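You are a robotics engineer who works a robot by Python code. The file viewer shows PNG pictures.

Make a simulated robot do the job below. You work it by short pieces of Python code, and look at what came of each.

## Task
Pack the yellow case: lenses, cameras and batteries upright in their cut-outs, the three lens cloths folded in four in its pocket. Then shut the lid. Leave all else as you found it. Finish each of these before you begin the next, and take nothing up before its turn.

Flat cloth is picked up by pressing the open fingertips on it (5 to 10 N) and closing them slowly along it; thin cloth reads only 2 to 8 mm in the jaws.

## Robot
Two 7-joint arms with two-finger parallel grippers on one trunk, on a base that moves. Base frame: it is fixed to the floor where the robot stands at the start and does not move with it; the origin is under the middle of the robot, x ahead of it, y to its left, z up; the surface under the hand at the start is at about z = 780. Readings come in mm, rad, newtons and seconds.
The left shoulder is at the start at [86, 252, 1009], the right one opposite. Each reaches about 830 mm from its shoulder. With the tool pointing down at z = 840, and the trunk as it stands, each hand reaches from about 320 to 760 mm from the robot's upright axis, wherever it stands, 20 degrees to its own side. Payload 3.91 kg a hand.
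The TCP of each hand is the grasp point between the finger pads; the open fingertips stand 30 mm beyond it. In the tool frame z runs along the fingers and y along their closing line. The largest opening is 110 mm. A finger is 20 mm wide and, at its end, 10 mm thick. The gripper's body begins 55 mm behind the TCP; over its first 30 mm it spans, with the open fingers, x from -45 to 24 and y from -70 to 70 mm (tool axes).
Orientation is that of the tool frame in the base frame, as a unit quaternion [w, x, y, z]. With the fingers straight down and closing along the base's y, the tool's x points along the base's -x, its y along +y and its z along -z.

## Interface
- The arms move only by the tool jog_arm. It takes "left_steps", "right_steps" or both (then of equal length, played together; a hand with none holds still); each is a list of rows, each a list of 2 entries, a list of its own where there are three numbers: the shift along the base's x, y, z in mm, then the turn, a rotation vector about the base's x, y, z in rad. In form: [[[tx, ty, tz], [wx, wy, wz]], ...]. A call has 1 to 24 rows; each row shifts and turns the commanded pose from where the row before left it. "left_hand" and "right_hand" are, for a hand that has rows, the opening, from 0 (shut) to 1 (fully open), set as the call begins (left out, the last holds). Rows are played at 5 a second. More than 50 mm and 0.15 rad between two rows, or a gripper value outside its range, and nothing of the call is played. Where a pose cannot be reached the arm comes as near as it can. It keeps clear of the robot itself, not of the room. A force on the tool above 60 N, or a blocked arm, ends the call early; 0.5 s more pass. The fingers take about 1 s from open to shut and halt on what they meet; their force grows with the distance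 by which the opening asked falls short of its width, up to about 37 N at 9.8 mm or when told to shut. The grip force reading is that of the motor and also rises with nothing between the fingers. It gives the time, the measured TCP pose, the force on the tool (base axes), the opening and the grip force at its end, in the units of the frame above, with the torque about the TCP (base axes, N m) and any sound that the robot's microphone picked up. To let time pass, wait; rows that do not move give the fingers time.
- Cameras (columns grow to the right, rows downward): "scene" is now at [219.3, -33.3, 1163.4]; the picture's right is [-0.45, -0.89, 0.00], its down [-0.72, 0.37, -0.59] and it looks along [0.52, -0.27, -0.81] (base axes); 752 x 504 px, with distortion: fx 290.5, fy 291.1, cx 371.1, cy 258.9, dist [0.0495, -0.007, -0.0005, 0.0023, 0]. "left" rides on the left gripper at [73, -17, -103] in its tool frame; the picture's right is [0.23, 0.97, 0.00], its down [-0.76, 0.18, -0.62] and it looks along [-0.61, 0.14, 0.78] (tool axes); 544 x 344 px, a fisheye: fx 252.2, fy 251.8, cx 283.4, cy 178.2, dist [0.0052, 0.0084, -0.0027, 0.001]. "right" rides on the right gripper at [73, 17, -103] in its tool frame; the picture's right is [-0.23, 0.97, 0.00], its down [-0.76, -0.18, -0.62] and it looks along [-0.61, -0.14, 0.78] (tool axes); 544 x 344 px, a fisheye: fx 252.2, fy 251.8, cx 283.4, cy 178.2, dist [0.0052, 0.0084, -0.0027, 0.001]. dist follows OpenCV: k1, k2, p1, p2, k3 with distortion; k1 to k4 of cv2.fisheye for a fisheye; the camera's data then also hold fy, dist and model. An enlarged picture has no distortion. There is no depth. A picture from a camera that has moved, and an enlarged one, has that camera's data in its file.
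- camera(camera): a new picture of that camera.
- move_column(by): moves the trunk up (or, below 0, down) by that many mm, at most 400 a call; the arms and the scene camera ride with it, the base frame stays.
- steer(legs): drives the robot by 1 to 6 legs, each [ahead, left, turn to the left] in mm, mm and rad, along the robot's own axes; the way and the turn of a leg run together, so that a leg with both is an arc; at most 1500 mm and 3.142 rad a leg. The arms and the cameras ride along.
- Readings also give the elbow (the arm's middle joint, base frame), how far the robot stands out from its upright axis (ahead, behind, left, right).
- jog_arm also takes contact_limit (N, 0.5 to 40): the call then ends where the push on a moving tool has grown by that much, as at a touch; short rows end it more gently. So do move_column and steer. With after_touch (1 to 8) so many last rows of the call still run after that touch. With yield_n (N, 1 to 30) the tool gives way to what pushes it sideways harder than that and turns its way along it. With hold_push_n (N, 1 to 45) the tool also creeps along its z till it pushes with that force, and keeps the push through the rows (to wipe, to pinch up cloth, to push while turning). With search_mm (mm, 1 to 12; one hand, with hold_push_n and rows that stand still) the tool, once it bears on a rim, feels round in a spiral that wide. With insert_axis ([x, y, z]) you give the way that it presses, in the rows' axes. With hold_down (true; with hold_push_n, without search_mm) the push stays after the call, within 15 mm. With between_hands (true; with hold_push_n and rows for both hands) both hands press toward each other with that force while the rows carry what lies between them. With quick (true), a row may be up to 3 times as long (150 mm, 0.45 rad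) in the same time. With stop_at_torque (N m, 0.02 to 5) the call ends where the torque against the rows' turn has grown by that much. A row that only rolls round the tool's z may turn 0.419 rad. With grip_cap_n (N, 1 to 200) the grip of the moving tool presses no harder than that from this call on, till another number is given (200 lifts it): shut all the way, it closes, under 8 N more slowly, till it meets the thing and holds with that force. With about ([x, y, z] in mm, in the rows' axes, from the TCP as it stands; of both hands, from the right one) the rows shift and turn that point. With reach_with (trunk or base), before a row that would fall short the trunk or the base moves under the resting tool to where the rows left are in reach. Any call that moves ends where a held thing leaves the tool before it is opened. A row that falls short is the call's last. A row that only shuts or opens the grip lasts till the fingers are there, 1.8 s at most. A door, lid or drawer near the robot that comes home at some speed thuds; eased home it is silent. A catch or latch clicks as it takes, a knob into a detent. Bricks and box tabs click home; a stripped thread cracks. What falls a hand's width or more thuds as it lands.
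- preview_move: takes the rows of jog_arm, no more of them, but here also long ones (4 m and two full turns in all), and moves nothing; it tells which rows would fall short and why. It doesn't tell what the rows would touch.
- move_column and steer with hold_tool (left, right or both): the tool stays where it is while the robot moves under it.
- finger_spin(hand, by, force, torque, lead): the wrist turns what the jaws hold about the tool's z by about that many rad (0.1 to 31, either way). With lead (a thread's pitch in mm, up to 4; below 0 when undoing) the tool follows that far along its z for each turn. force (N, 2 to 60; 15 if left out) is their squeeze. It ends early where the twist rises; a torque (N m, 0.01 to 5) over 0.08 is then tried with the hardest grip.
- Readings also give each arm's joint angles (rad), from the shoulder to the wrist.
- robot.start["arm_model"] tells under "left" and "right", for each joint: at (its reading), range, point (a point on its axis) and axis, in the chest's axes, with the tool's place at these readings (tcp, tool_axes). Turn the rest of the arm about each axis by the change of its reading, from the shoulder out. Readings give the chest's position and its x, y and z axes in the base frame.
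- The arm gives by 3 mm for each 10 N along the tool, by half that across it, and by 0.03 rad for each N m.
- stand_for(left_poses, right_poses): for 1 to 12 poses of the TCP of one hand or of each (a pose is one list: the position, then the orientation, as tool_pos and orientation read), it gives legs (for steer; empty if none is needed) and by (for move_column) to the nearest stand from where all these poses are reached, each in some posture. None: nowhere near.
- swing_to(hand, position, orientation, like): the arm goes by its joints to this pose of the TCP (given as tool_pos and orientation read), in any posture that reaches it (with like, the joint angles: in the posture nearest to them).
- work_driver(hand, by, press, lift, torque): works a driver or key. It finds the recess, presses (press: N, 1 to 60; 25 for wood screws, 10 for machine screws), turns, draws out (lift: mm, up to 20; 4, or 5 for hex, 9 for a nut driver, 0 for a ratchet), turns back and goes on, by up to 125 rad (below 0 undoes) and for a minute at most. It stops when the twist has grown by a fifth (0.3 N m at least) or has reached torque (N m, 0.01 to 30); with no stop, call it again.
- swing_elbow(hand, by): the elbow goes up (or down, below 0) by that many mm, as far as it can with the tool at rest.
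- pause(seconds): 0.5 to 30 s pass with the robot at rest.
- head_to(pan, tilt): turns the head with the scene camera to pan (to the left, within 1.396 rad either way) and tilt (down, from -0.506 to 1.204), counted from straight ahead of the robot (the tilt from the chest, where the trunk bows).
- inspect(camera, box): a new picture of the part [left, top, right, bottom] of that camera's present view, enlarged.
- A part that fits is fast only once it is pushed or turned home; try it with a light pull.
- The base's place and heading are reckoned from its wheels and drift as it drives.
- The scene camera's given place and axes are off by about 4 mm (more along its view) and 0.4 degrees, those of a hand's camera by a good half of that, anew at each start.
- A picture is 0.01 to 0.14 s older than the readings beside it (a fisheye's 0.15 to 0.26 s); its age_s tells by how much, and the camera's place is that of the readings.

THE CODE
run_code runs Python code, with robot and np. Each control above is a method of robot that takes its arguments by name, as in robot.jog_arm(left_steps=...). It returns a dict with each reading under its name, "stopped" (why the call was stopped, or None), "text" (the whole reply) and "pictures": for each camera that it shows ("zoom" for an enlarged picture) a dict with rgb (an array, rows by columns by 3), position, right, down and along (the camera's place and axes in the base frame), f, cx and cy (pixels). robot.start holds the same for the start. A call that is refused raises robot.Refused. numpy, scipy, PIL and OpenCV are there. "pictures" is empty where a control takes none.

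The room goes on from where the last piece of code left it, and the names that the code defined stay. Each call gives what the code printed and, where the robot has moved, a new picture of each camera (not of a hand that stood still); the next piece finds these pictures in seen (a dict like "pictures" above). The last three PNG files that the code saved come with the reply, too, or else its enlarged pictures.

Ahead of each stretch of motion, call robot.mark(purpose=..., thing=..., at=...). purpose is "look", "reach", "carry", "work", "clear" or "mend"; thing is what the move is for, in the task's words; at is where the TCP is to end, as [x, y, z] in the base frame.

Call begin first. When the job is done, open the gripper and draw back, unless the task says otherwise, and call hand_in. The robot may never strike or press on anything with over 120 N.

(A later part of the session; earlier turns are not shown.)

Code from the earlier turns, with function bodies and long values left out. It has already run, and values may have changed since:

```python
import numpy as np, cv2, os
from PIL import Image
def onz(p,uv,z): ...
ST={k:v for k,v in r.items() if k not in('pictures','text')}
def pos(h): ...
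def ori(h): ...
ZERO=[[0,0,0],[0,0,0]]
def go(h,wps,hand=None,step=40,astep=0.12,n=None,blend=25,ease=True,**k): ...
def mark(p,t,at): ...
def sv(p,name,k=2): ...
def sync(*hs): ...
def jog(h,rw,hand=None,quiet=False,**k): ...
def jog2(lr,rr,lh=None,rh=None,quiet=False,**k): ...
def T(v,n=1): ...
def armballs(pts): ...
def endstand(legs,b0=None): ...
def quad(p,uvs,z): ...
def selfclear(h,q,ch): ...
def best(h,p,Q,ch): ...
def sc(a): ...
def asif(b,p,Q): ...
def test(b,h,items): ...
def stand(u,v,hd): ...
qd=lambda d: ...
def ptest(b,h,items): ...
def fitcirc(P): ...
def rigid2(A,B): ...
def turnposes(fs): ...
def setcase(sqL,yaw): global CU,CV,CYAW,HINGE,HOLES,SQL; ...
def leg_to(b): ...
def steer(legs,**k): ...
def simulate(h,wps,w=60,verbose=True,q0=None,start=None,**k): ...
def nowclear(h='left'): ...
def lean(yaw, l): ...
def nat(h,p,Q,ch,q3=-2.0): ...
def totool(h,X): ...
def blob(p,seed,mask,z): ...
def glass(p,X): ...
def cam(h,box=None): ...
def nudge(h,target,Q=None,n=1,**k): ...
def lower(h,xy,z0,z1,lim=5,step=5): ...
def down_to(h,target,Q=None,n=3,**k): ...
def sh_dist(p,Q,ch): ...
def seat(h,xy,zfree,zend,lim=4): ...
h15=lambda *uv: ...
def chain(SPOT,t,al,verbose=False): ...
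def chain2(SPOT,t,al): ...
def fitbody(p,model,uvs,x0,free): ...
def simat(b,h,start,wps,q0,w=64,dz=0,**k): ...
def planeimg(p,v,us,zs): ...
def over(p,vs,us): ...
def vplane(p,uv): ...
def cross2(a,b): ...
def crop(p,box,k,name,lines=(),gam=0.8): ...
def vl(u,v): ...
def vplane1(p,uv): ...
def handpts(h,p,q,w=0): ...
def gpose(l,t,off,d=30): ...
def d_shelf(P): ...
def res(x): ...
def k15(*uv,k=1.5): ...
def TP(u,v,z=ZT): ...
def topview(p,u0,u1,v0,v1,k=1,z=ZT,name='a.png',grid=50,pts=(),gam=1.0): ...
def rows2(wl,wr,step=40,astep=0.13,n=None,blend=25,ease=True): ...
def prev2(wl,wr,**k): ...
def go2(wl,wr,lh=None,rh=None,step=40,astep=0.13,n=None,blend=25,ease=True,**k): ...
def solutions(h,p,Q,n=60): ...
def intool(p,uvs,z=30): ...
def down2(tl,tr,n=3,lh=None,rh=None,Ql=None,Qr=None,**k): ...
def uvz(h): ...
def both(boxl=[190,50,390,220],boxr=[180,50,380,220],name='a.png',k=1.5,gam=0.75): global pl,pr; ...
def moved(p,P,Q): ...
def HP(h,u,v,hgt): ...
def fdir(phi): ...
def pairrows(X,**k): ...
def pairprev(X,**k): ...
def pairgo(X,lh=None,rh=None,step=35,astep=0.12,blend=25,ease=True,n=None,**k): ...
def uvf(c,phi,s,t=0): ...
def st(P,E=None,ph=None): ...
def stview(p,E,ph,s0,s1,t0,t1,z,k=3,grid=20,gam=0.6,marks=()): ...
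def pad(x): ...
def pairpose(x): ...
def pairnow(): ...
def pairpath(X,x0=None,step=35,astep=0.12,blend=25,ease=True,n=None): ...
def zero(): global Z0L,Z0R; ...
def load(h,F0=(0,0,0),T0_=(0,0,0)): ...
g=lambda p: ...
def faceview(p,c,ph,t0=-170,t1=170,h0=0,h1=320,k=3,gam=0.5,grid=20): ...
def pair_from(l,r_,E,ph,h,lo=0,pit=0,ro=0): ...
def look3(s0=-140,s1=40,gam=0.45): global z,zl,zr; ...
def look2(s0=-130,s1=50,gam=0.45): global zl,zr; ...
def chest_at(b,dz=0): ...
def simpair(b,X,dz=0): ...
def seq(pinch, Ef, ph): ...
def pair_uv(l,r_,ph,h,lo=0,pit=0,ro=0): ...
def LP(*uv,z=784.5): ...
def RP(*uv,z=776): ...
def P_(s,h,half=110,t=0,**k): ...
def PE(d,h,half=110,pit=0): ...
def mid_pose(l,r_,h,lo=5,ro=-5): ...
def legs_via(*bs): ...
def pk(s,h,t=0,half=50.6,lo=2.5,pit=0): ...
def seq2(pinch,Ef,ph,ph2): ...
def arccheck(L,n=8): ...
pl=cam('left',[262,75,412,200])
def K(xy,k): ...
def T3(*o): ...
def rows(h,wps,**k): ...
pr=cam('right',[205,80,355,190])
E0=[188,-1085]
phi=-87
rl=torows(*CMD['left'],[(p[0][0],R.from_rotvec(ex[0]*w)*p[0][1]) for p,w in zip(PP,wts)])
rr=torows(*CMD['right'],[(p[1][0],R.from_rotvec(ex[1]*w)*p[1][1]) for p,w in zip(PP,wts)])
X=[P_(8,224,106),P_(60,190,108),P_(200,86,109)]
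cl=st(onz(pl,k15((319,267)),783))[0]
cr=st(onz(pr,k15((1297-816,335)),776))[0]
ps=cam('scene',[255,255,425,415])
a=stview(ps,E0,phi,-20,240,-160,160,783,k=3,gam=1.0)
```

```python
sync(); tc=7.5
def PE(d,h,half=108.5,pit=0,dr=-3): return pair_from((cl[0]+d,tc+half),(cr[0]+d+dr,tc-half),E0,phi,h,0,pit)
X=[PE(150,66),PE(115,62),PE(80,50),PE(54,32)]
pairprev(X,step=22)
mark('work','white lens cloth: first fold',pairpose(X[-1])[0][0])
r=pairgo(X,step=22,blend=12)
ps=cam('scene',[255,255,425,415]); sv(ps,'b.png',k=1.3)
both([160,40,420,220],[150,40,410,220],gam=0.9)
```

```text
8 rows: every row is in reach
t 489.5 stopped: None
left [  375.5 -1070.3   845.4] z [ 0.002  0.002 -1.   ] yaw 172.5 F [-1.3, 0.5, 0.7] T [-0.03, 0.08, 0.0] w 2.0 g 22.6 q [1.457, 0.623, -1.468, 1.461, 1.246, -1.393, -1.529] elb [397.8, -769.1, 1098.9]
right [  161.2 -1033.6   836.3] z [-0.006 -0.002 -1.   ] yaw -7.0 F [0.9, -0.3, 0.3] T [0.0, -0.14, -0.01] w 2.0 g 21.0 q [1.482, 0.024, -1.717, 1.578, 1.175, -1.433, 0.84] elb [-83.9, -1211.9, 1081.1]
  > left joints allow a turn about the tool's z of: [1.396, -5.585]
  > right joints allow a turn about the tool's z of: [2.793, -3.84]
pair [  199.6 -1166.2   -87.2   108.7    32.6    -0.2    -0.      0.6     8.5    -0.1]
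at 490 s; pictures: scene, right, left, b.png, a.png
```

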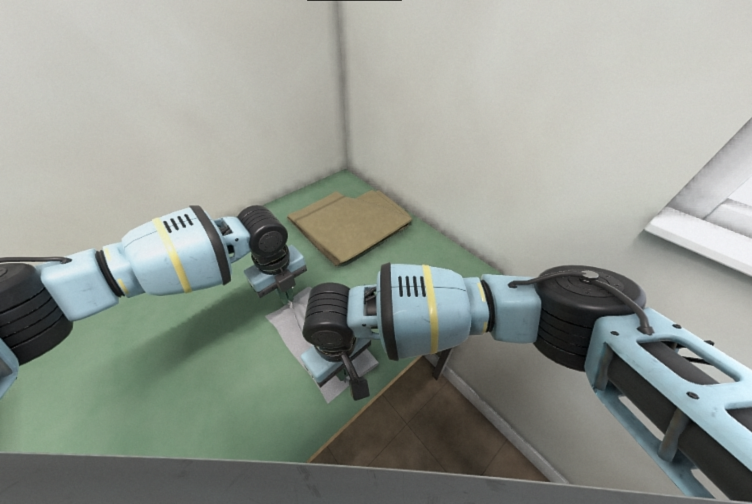

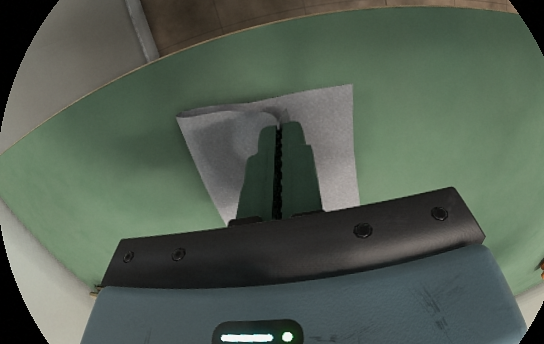

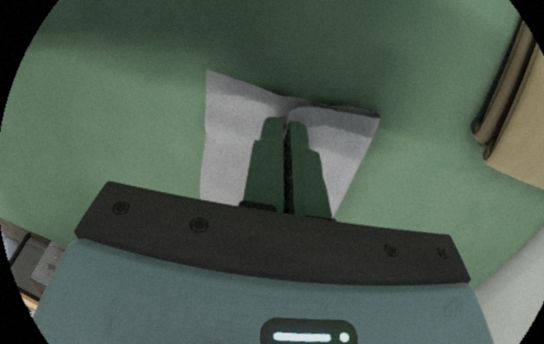

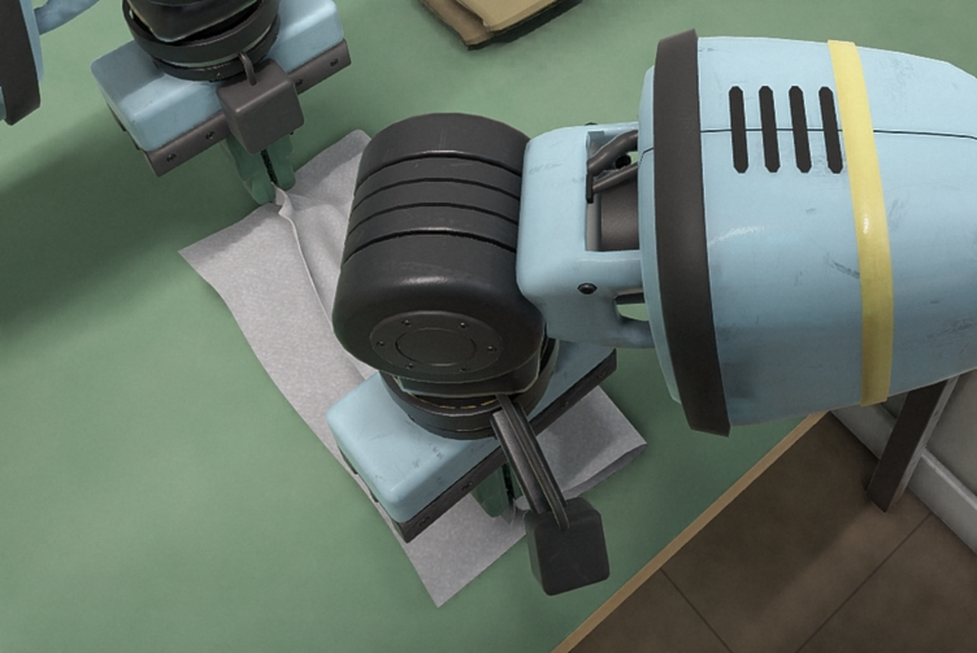

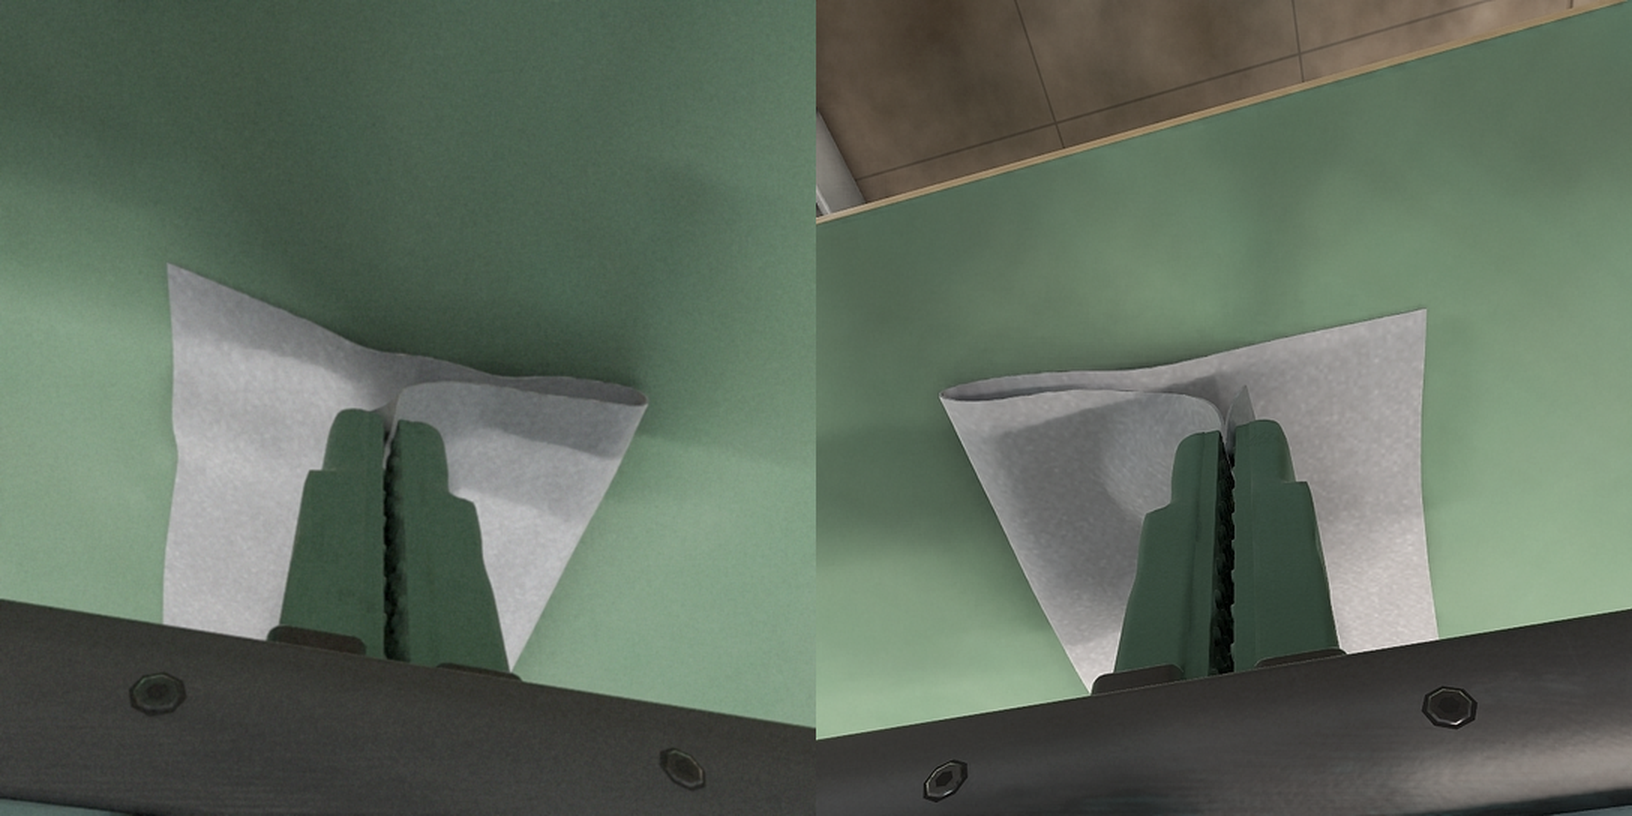

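```python
print('left corner',st(onz(pl,k15((167,263)),783)),'fold',st(onz(pl,k15((648,400)),788)))
print('right corner',st(onz(pr,k15((1427-816,309)),776)),'fold',st(onz(pr,k15((940-816,396)),781)))
ps=cam('scene',[270,290,330,355]); sv((255*(ps['rgb']/255.)**1.3).astype(np.uint8),'b.png',k=1.3)
```

```text
left corner [[ 28.9 136.8]] fold [[154.5 132.6]]
right corner [[  26.1 -117.2]] fold [[ 152.  -124.8]]
at 490 s; pictures: b.png
```

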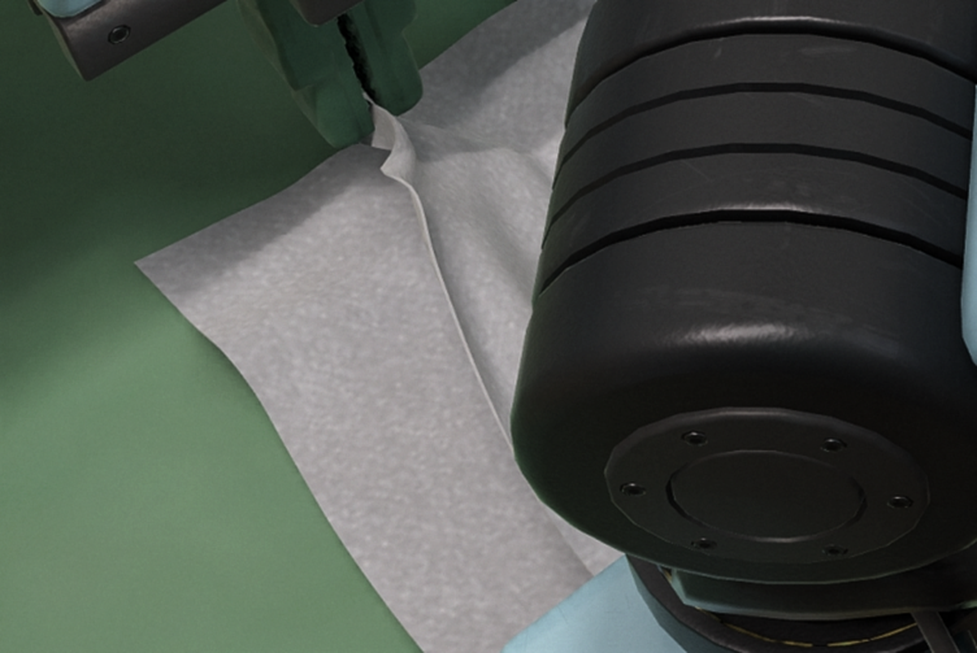

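```python
cl=np.array([29.5,134]); cr=np.array([26.1,-117]); tc=8
X=[PE(43,14),PE(46,4)]
mark('work','white lens cloth: first fold',pairpose(X[-1])[0][0])
r=pairgo(X,step=10,blend=4,quiet=True)
ZL=(np.array(ST['left_wrist_force']),np.array(ST['left_ft_torque'])); ZR=(np.array(ST['right_wrist_force']),np.array(ST['right_ft_torque']))
print(ZL,ZR)
r=jog2([ZERO]*6,[ZERO]*6,hold_push_n=5,quiet=True)
load('left',*ZL); load('right',*ZR)
ps=cam('scene',[255,275,385,410]); sv((255*(ps['rgb']/255.)**1.3).astype(np.uint8),'b.png',k=1.3)
both([190,70,400,200],[170,70,380,200],gam=0.9)
```

```text
pair [  199.8 -1156.7   -87.2   108.7     4.2    -0.2    -0.     -0.4     6.     -0.1]
(array([-1. ,  0.5,  0.6]), array([-0.04,  0.09,  0.  ])) (array([ 1.1,  0.1, -0.1]), array([-0.03, -0.09, -0.01]))
left push 2.1 centre of load in tool x,y 0.2 -8.7 uvz [  308.2 -1154.4   811.6] w 2.0 g 22.9
right push 4.6 centre of load in tool x,y -7.6 8.0 uvz [   91.5 -1158.9   806.4] w 2.0 g 21.6
at 492 s; pictures: scene, right, left, b.png, a.png
```

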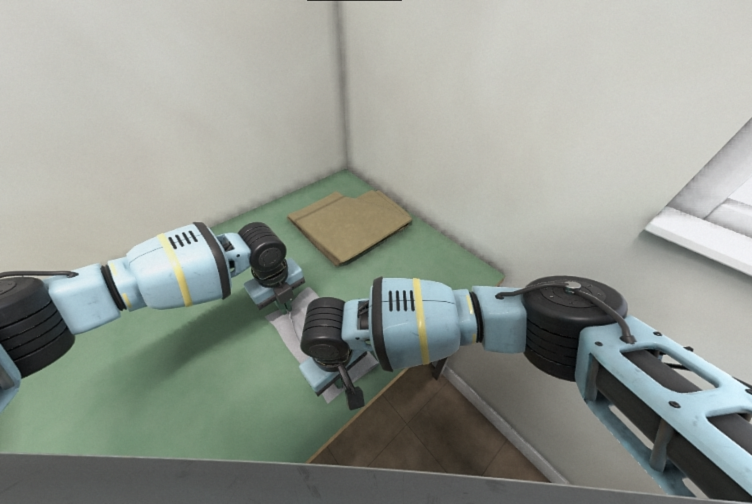

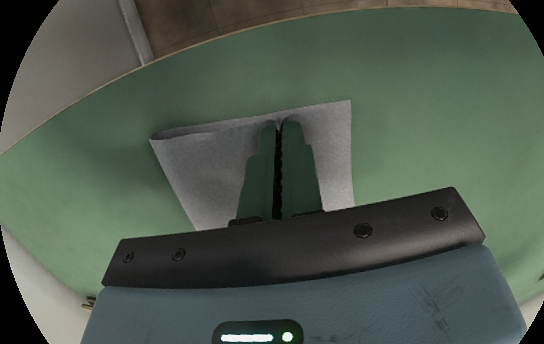

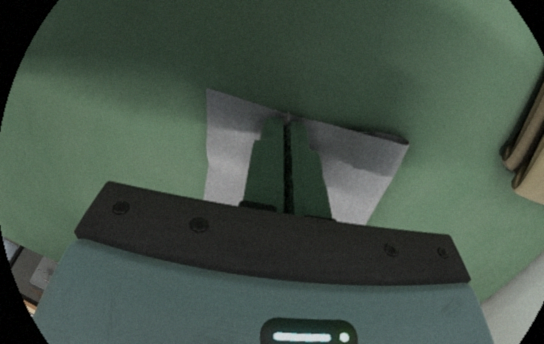

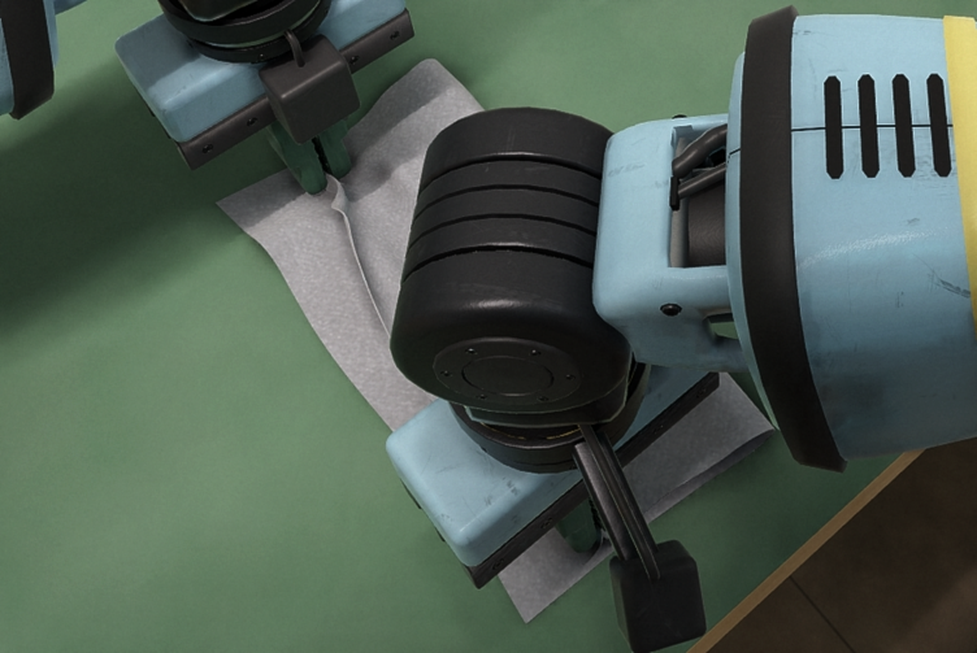

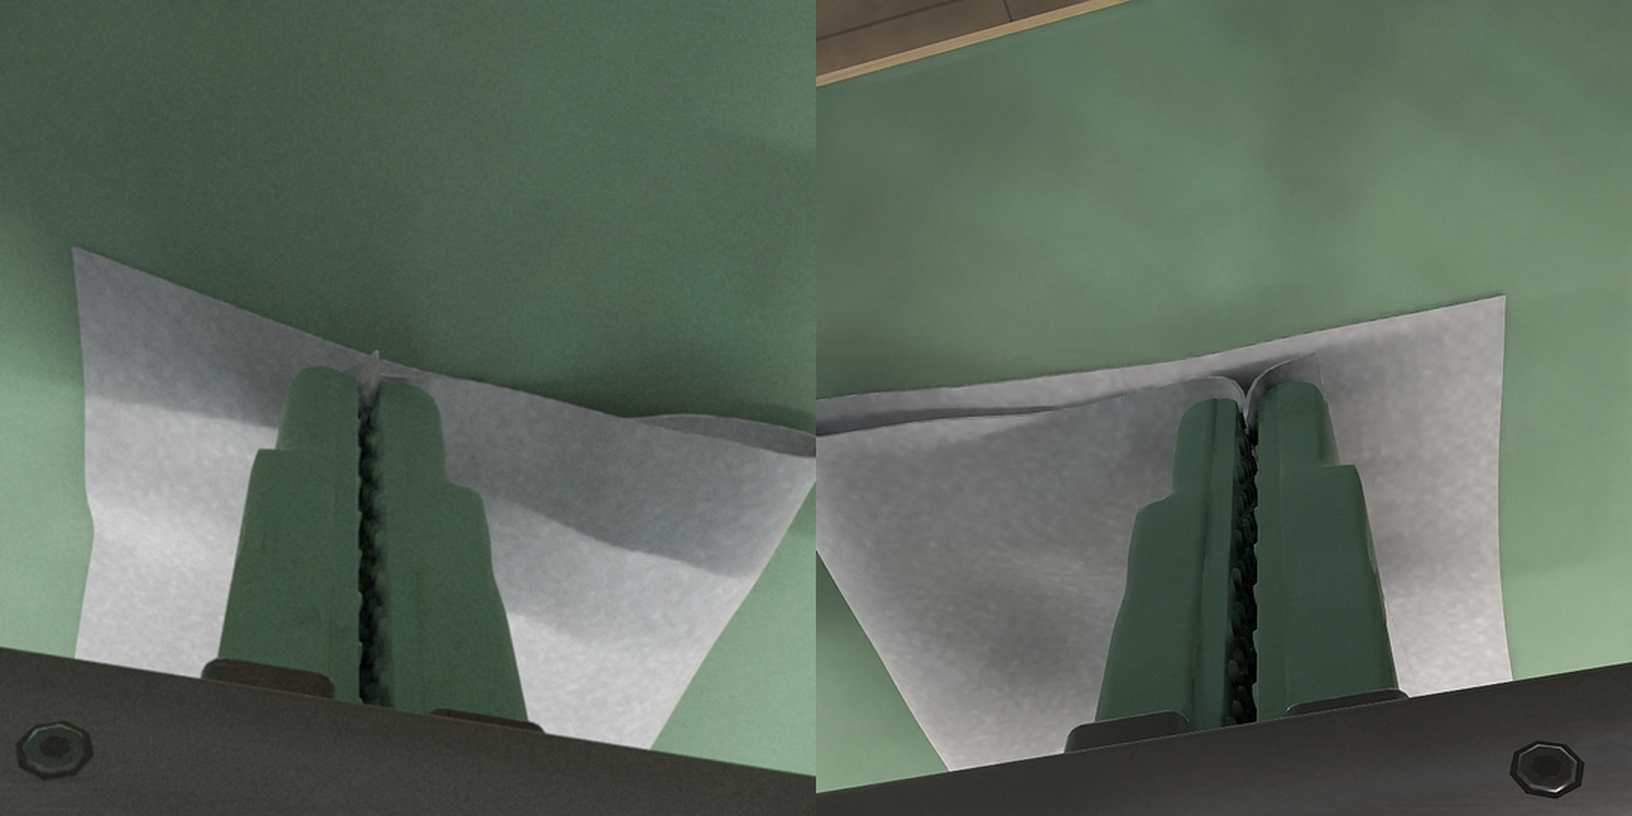

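```python
mark('work','white lens cloth: smooth the edge',pos('left')-fdir(phi)*17)
rw=T(-fdir(phi)*17,2)+[ZERO]
r=jog2(rw,rw,lh=37/110,rh=35/110,hold_push_n=5,quiet=True)
load('left',*ZL); load('right',*ZR)
ps=cam('scene',[255,275,385,410]); sv((255*(ps['rgb']/255.)**1.3).astype(np.uint8),'b.png',k=1.3)
both([190,70,400,200],[170,70,380,200],gam=1.0)
```

```text
left push 2.7 centre of load in tool x,y -5.5 -21.1 uvz [  307.4 -1137.8   811.4] w 37.0 g 0.0
right push 5.4 centre of load in tool x,y 10.8 33.3 uvz [   91.  -1143.3   806.7] w 34.8 g 0.1
at 493 s; pictures: scene, right, left, b.png, a.png
```

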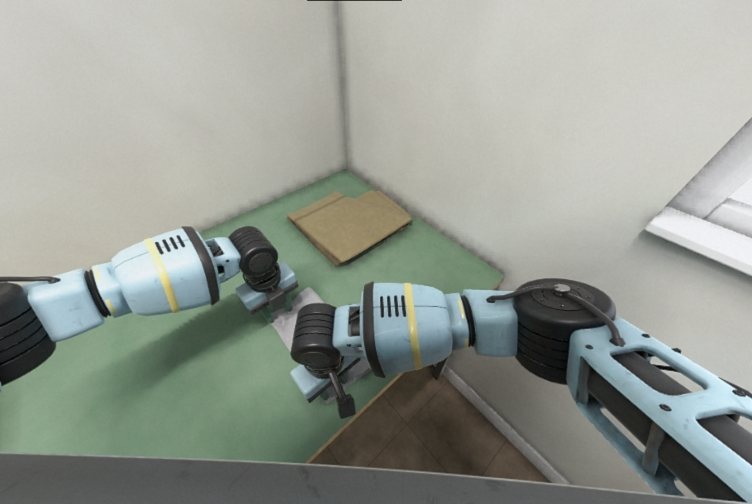

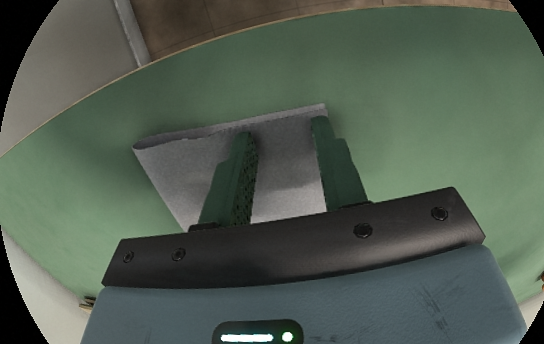

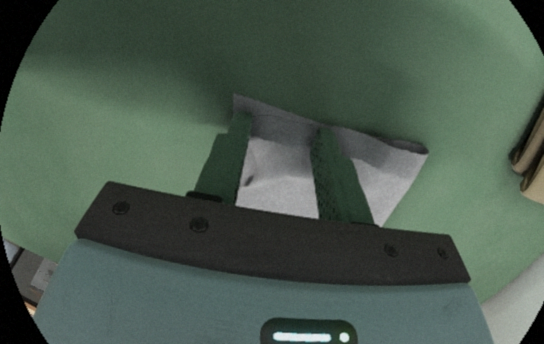

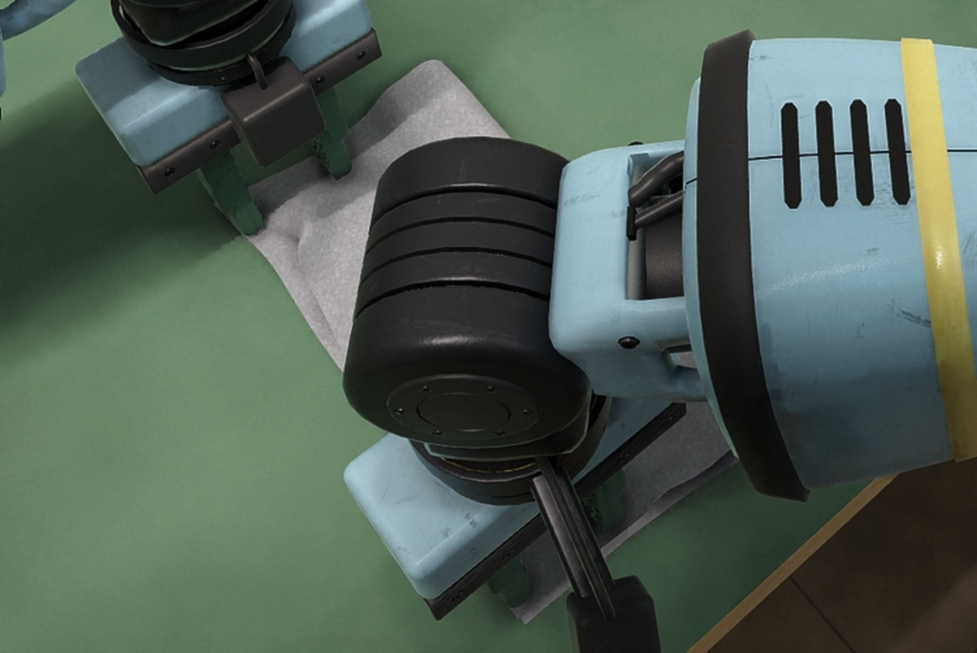

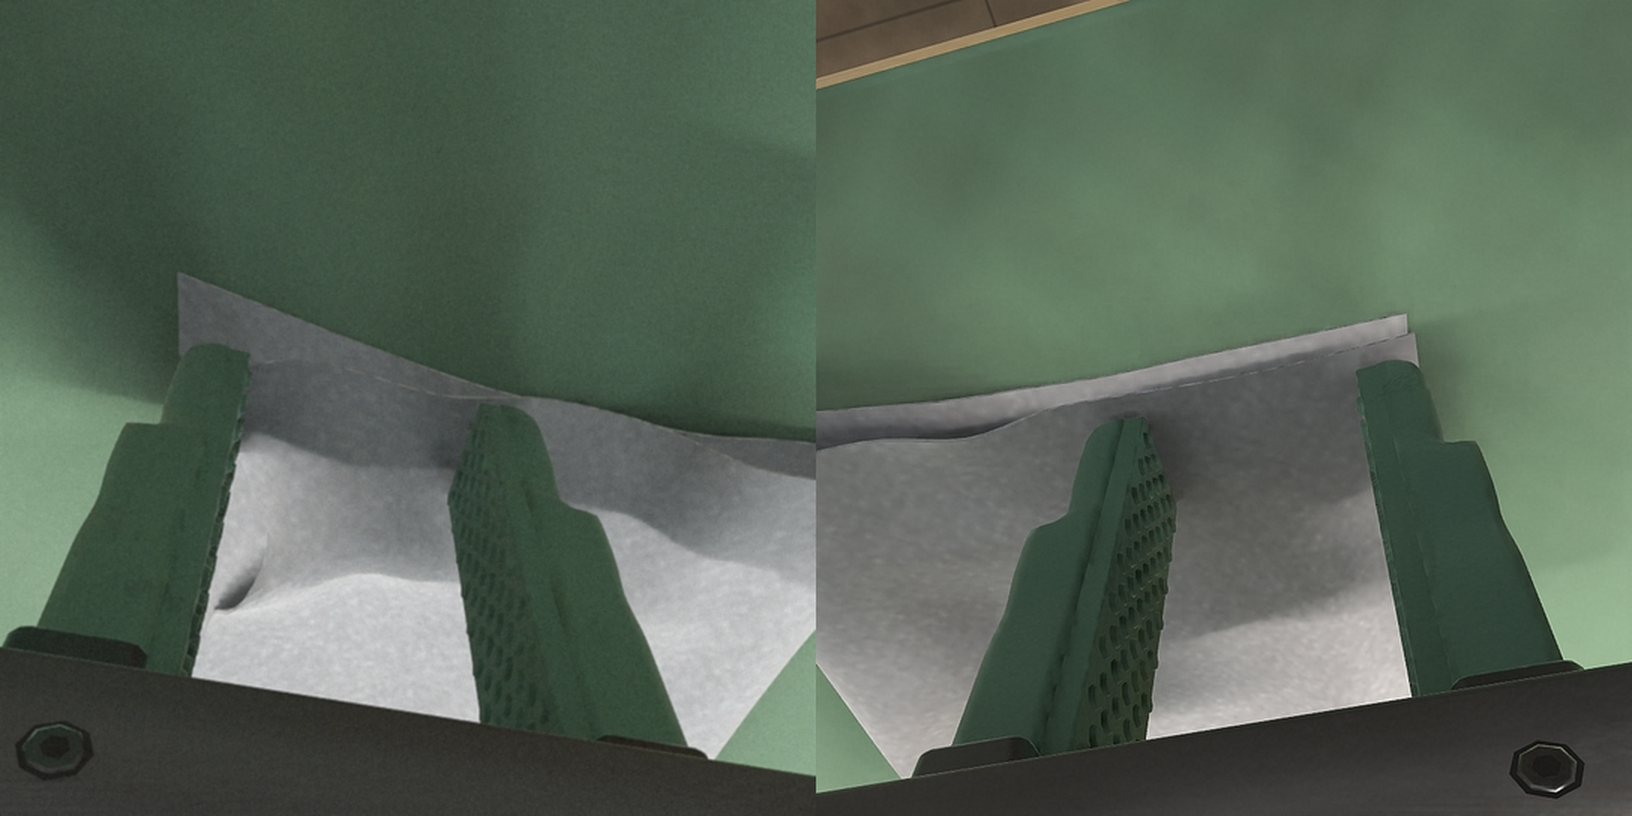

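```python
ps=cam('scene',[265,310,315,365]); 
a=stview(ps,E0,phi,10,70,-10,140,783,k=6,grid=10,gam=1.0); g=a.astype(float); g=np.clip((g-110)*2.6,0,255).astype(np.uint8); Image.fromarray(g).save('b.png')
pl=cam('left',[200,150,260,215]); pr=cam('right',[310,150,375,215])
a=np.hstack([pl['rgb'],pr['rgb']]); sv(a,'a.png',k=1.3)
```

```text
at 493 s; pictures: b.png, a.png
```

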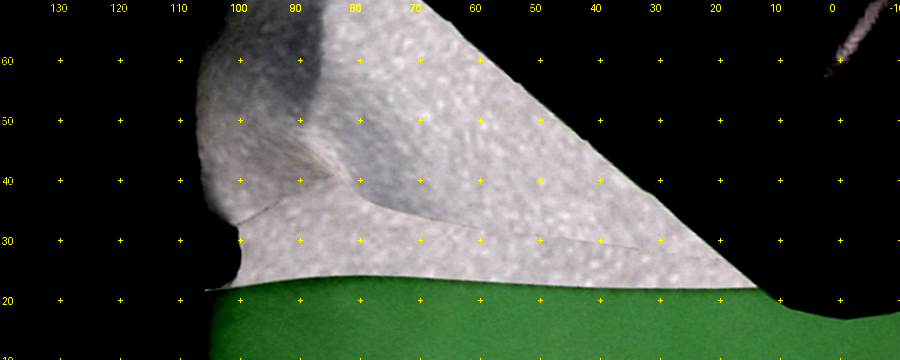

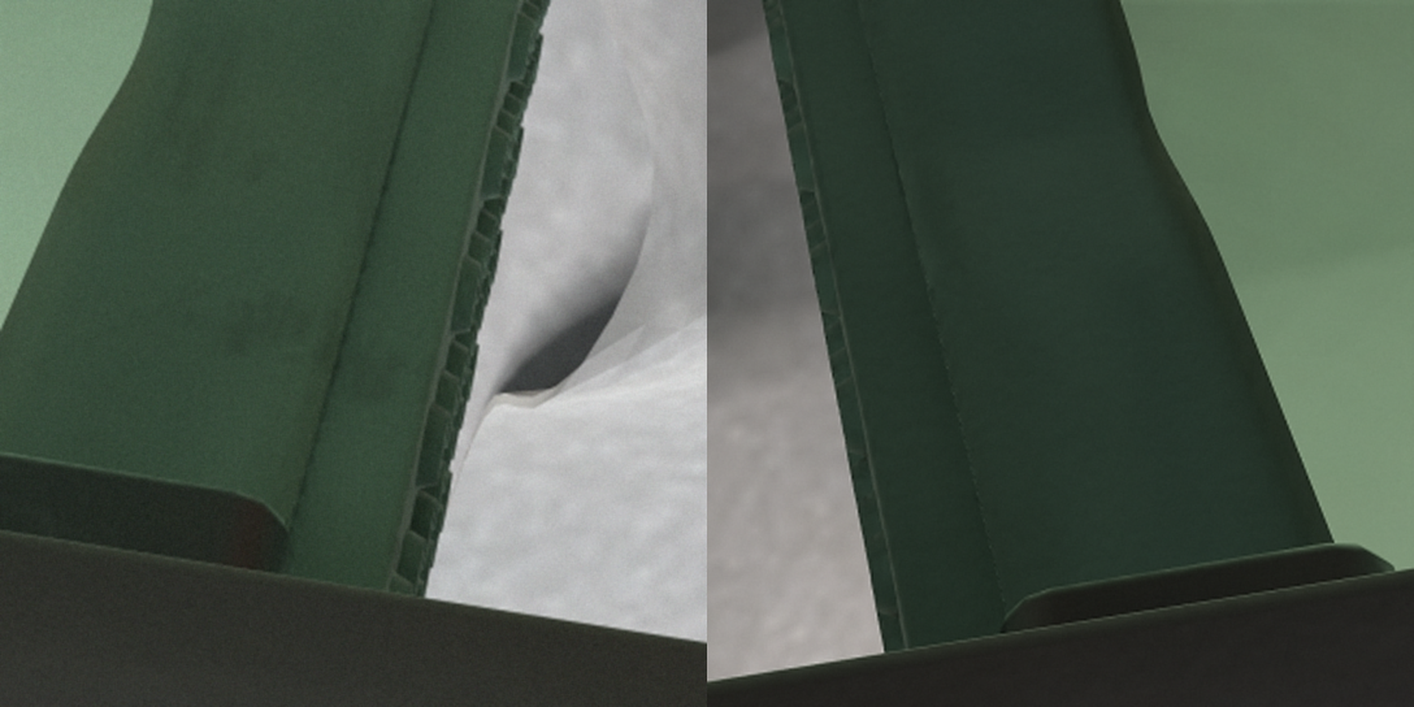

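```python
ph2=phi+90
x0=pairnow(); sync()
Cc=uvf(E0,phi,90,6)
X=[[x0[0],x0[1],x0[2],x0[3],35,0,0,0,x0[8]],[*uvf(E0,phi,72,6),phi+40,85,68],[*Cc,ph2,50,42,5,0,0,0,-5]]
simpair(np.array(ST['robot x, y, heading']),X)
pairprev(X,step=40,astep=0.14)
mark('reach','white lens cloth: its middle line',pairpose(X[-1])[0][0])
r=pairgo(X[:1],step=20,quiet=True)
r=pairgo(X[1:],lh=50/110,rh=50/110,step=40,astep=0.14)
ps=cam('scene',[255,275,395,410]); sv((255*(ps['rgb']/255.)**1.3).astype(np.uint8),'b.png',k=1.3)
both([100,20,470,220],[100,20,470,220],gam=1.1)
```

```text
[  199. -1141.   -87.   108.    35.] ok sw 497 q6 -1.39 q7 -1.52 vmin -1184 | ok sw 494 q6 -1.44 q7 0.90 vmin -1443
   [  198. -1157.   -47.    85.    68.] ok sw 428 q6 -1.49 q7 -0.66 vmin -1145 | ok sw 521 q6 -1.39 q7 -0.01 vmin -1466
   [  199. -1175.     3.    50.    42.] ok sw 389 q6 -1.38 q7 0.37 vmin -1133 | ok sw 592 q6 -1.31 q7 -1.13 vmin -1408
14 rows: every row is in reach
pair [  199.1 -1140.    -87.2   108.7    33.1    -0.      0.      0.7     5.6    -0.3]
t 498.9 stopped: None
left [  274.1 -1005.2   852.1] z [-0.03  -0.175 -0.984] yaw -97.4 F [0.2, 0.1, 0.7] T [0.02, 0.03, 0.0] w 50.0 g 0.1 q [1.18, 0.806, -1.288, 2.019, 0.995, -1.384, 0.347] elb [396.0, -687.0, 1059.1]
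right [  259.2 -1109.1   845. ] z [-0.006  0.    -1.   ] yaw 82.7 F [-0.2, 0.1, -0.1] T [-0.01, -0.04, 0.01] w 50.0 g 0.1 q [1.587, -0.178, -1.74, 0.977, 1.395, -1.323, -1.134] elb [-31.0, -1171.0, 1117.0]
  > left joints allow a turn about the tool's z of: [3.142, -2.618]
  > right joints allow a turn about the tool's z of: [4.189, -1.745]
pair [  198.9 -1174.3     2.9    49.8    40.5     5.1     0.4    -0.9     1.4    -5.1]
at 499 s; pictures: scene, right, left, b.png, a.png
```

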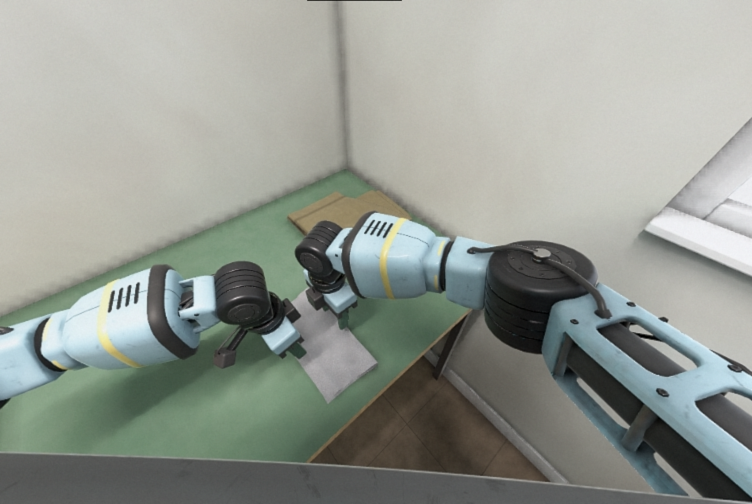

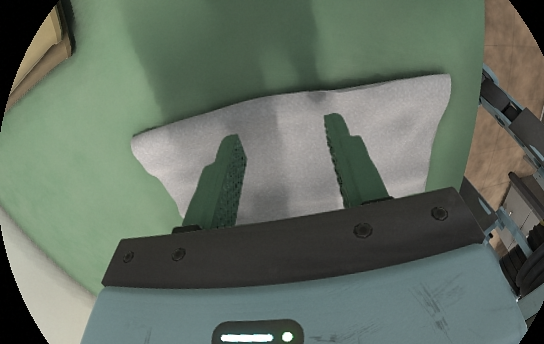

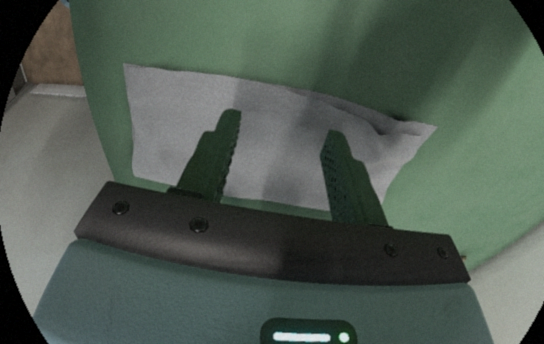

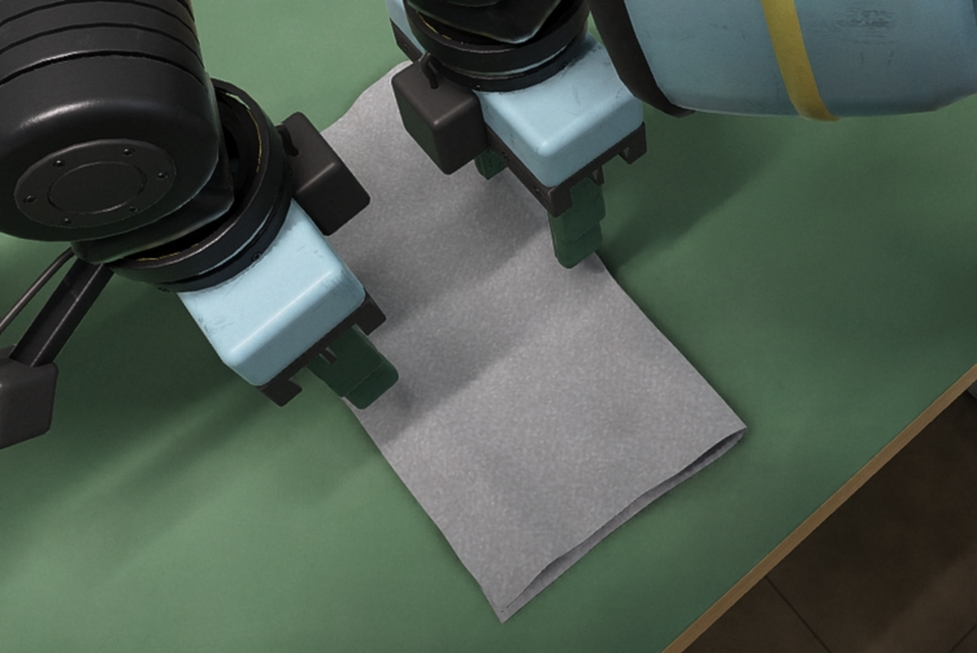

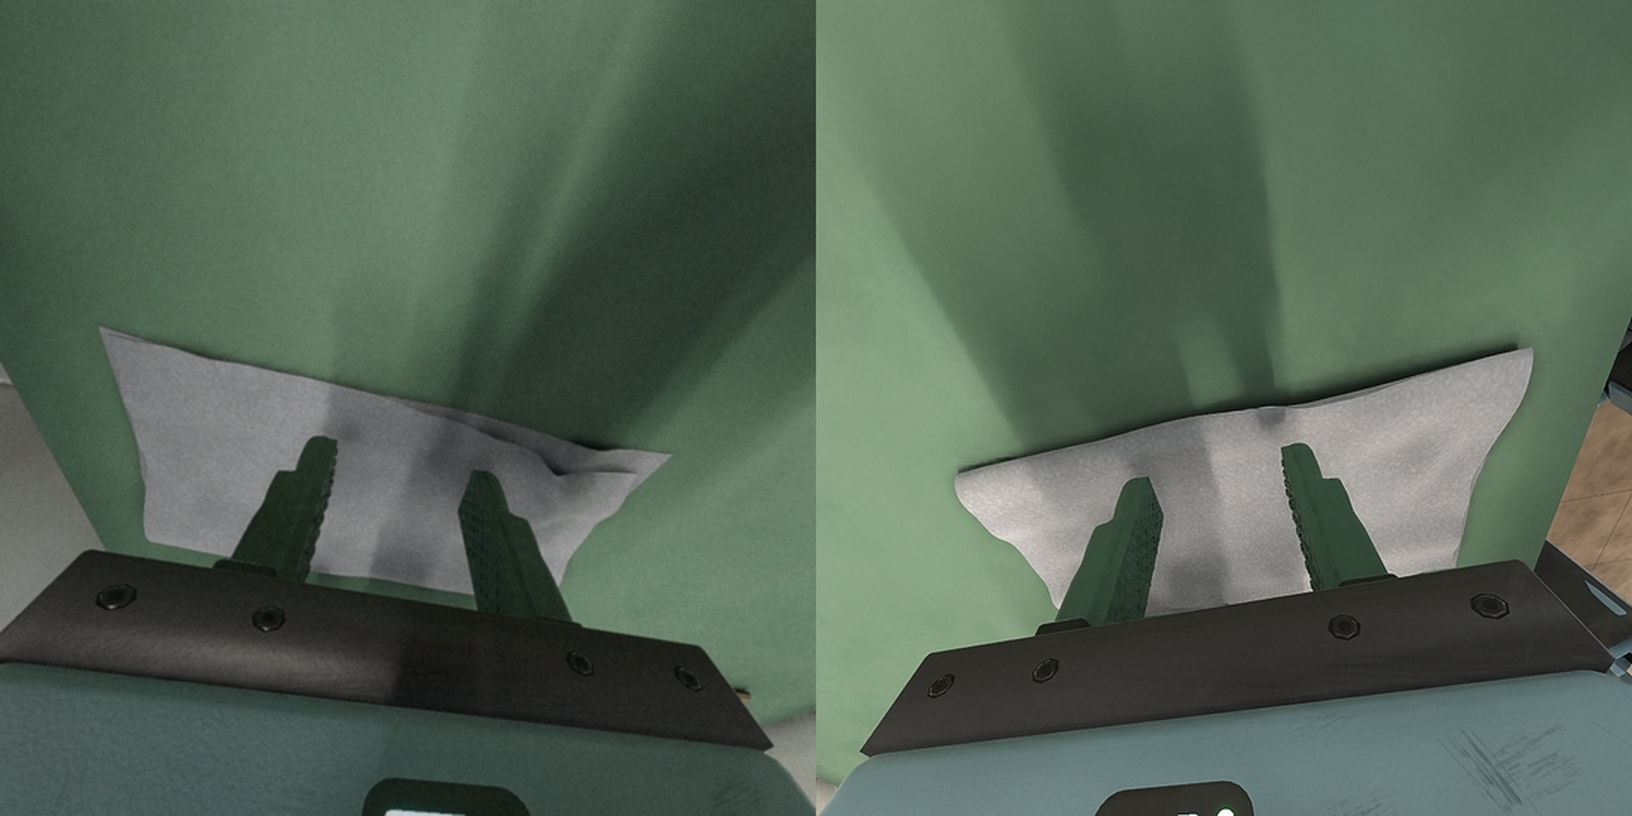

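```python
print('left: corners',st(onz(pl,k15((99,326),(671,454)),782)),'top corner',st(onz(pl,k15((640,473)),783)))
print('right: fold',st(onz(pr,k15(*[(x-816,y) for x,y in[(955,478),(1060,450),(1130,431),(1200,414),(1290,406),(1380,388),(1533,348)]]),779)))
print(st(pos('left')+ori('left').apply([0,0,30])),st(pos('right')+ori('right').apply([0,0,30])))
def strip(name='b.png'):
    p=cam('left',[190,50,400,190]); a=stview(p,E0,phi,10,80,-90,100,782.5,k=6,grid=10,gam=1.0).astype(float)
    m=np.median(a[120:200,500:700]); Image.fromarray(np.clip((a-m)*2.2+140,0,255).astype(np.uint8)).save(name)
strip()
```

```text
left: corners [[  29.7 -121.8]
 [  25.2  132.5]] top corner [[ 38.  125.3]]
right: fold [[ 153.6  136.3]
 [ 155.2   78.4]
 [ 156.3   42.7]
 [ 156.5    9.4]
 [ 150.8  -30.2]
 [ 149.6  -68.7]
 [ 151.4 -128.6]]
[[39.9  7. ]] [[139.6   5.4]]
at 499 s; pictures: b.png
```

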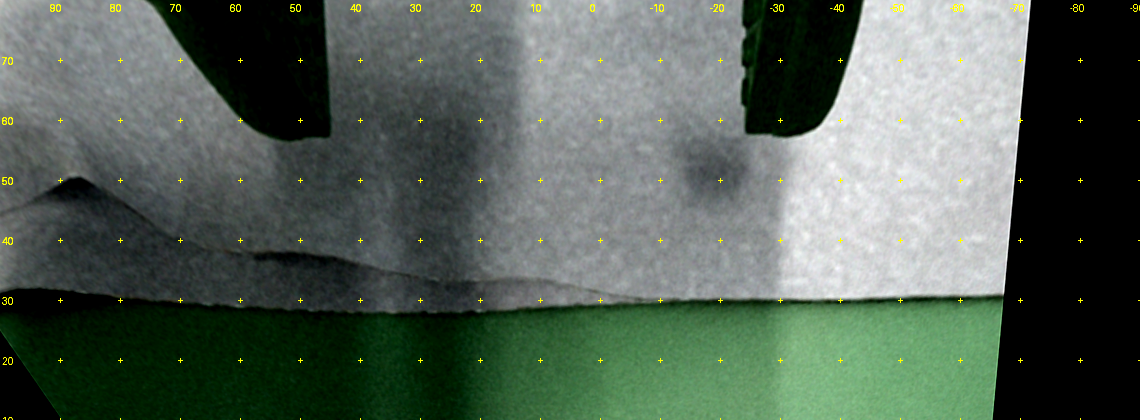

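```python
sync()
xr=mid_pose((44,4.5),(134,3.5),6); pR,qR=pairpose(xr)[1]
mark('reach','white lens cloth: its middle line',pR)
r=go('right',[(pR,qR)],step=16,quiet=True)
ZR=(np.array(ST['right_wrist_force']),np.array(ST['right_ft_torque'])); print(ZR)
r=jog('right',[ZERO]*5,hold_push_n=3.5,quiet=True); load('right',*ZR)
strip()
pr=cam('right',[170,60,390,210]); sv(pr,'a.png',k=1.3)
```

```text
(array([-0.3,  0. ,  0. ]), array([ 0.01, -0.04,  0.02]))
right push 2.6 centre of load in tool x,y -5.5 30.3 uvz [  197.8 -1218.    805.2] w 50.0 g 0.1
at 501 s; pictures: scene, right, b.png, a.png
```

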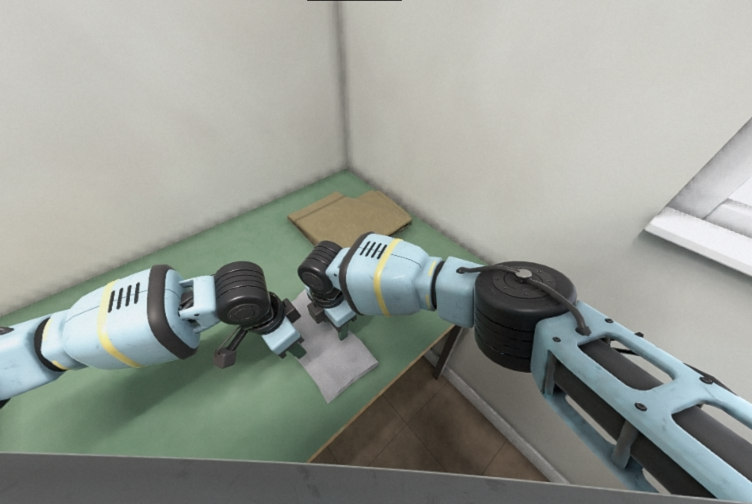

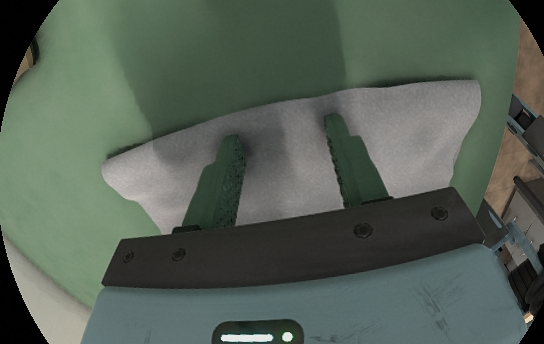

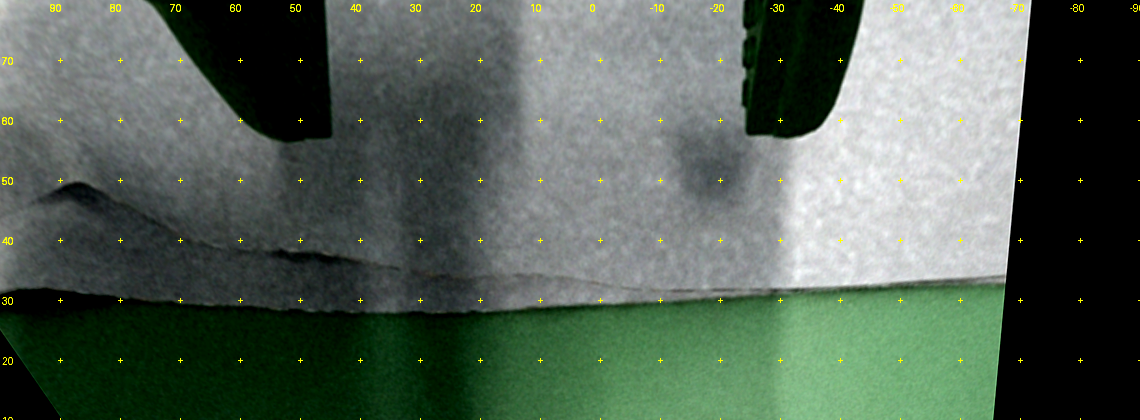

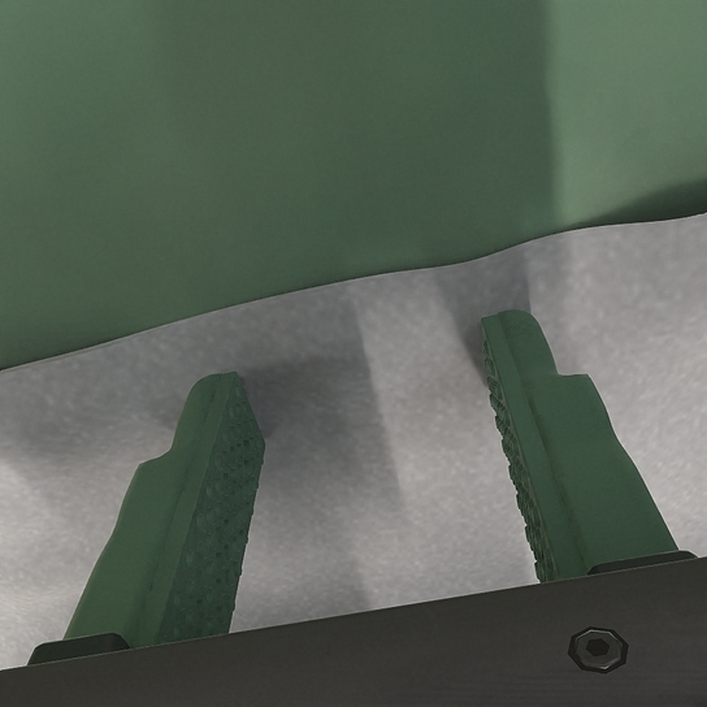

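```python
mark('work','white lens cloth: ease the top layer back',pos('right')+fdir(phi)*11)
r=jog('right',T(fdir(phi)*11,3),hold_push_n=3.5,quiet=True); load('right',*ZR)
strip()
both([100,20,470,220],[100,20,470,220],gam=1.1)
```

```text
right push 2.8 centre of load in tool x,y 0.6 29.2 uvz [  198.  -1227.9   805.1] w 50.0 g 0.1
at 502 s; pictures: scene, right, b.png, a.png
```

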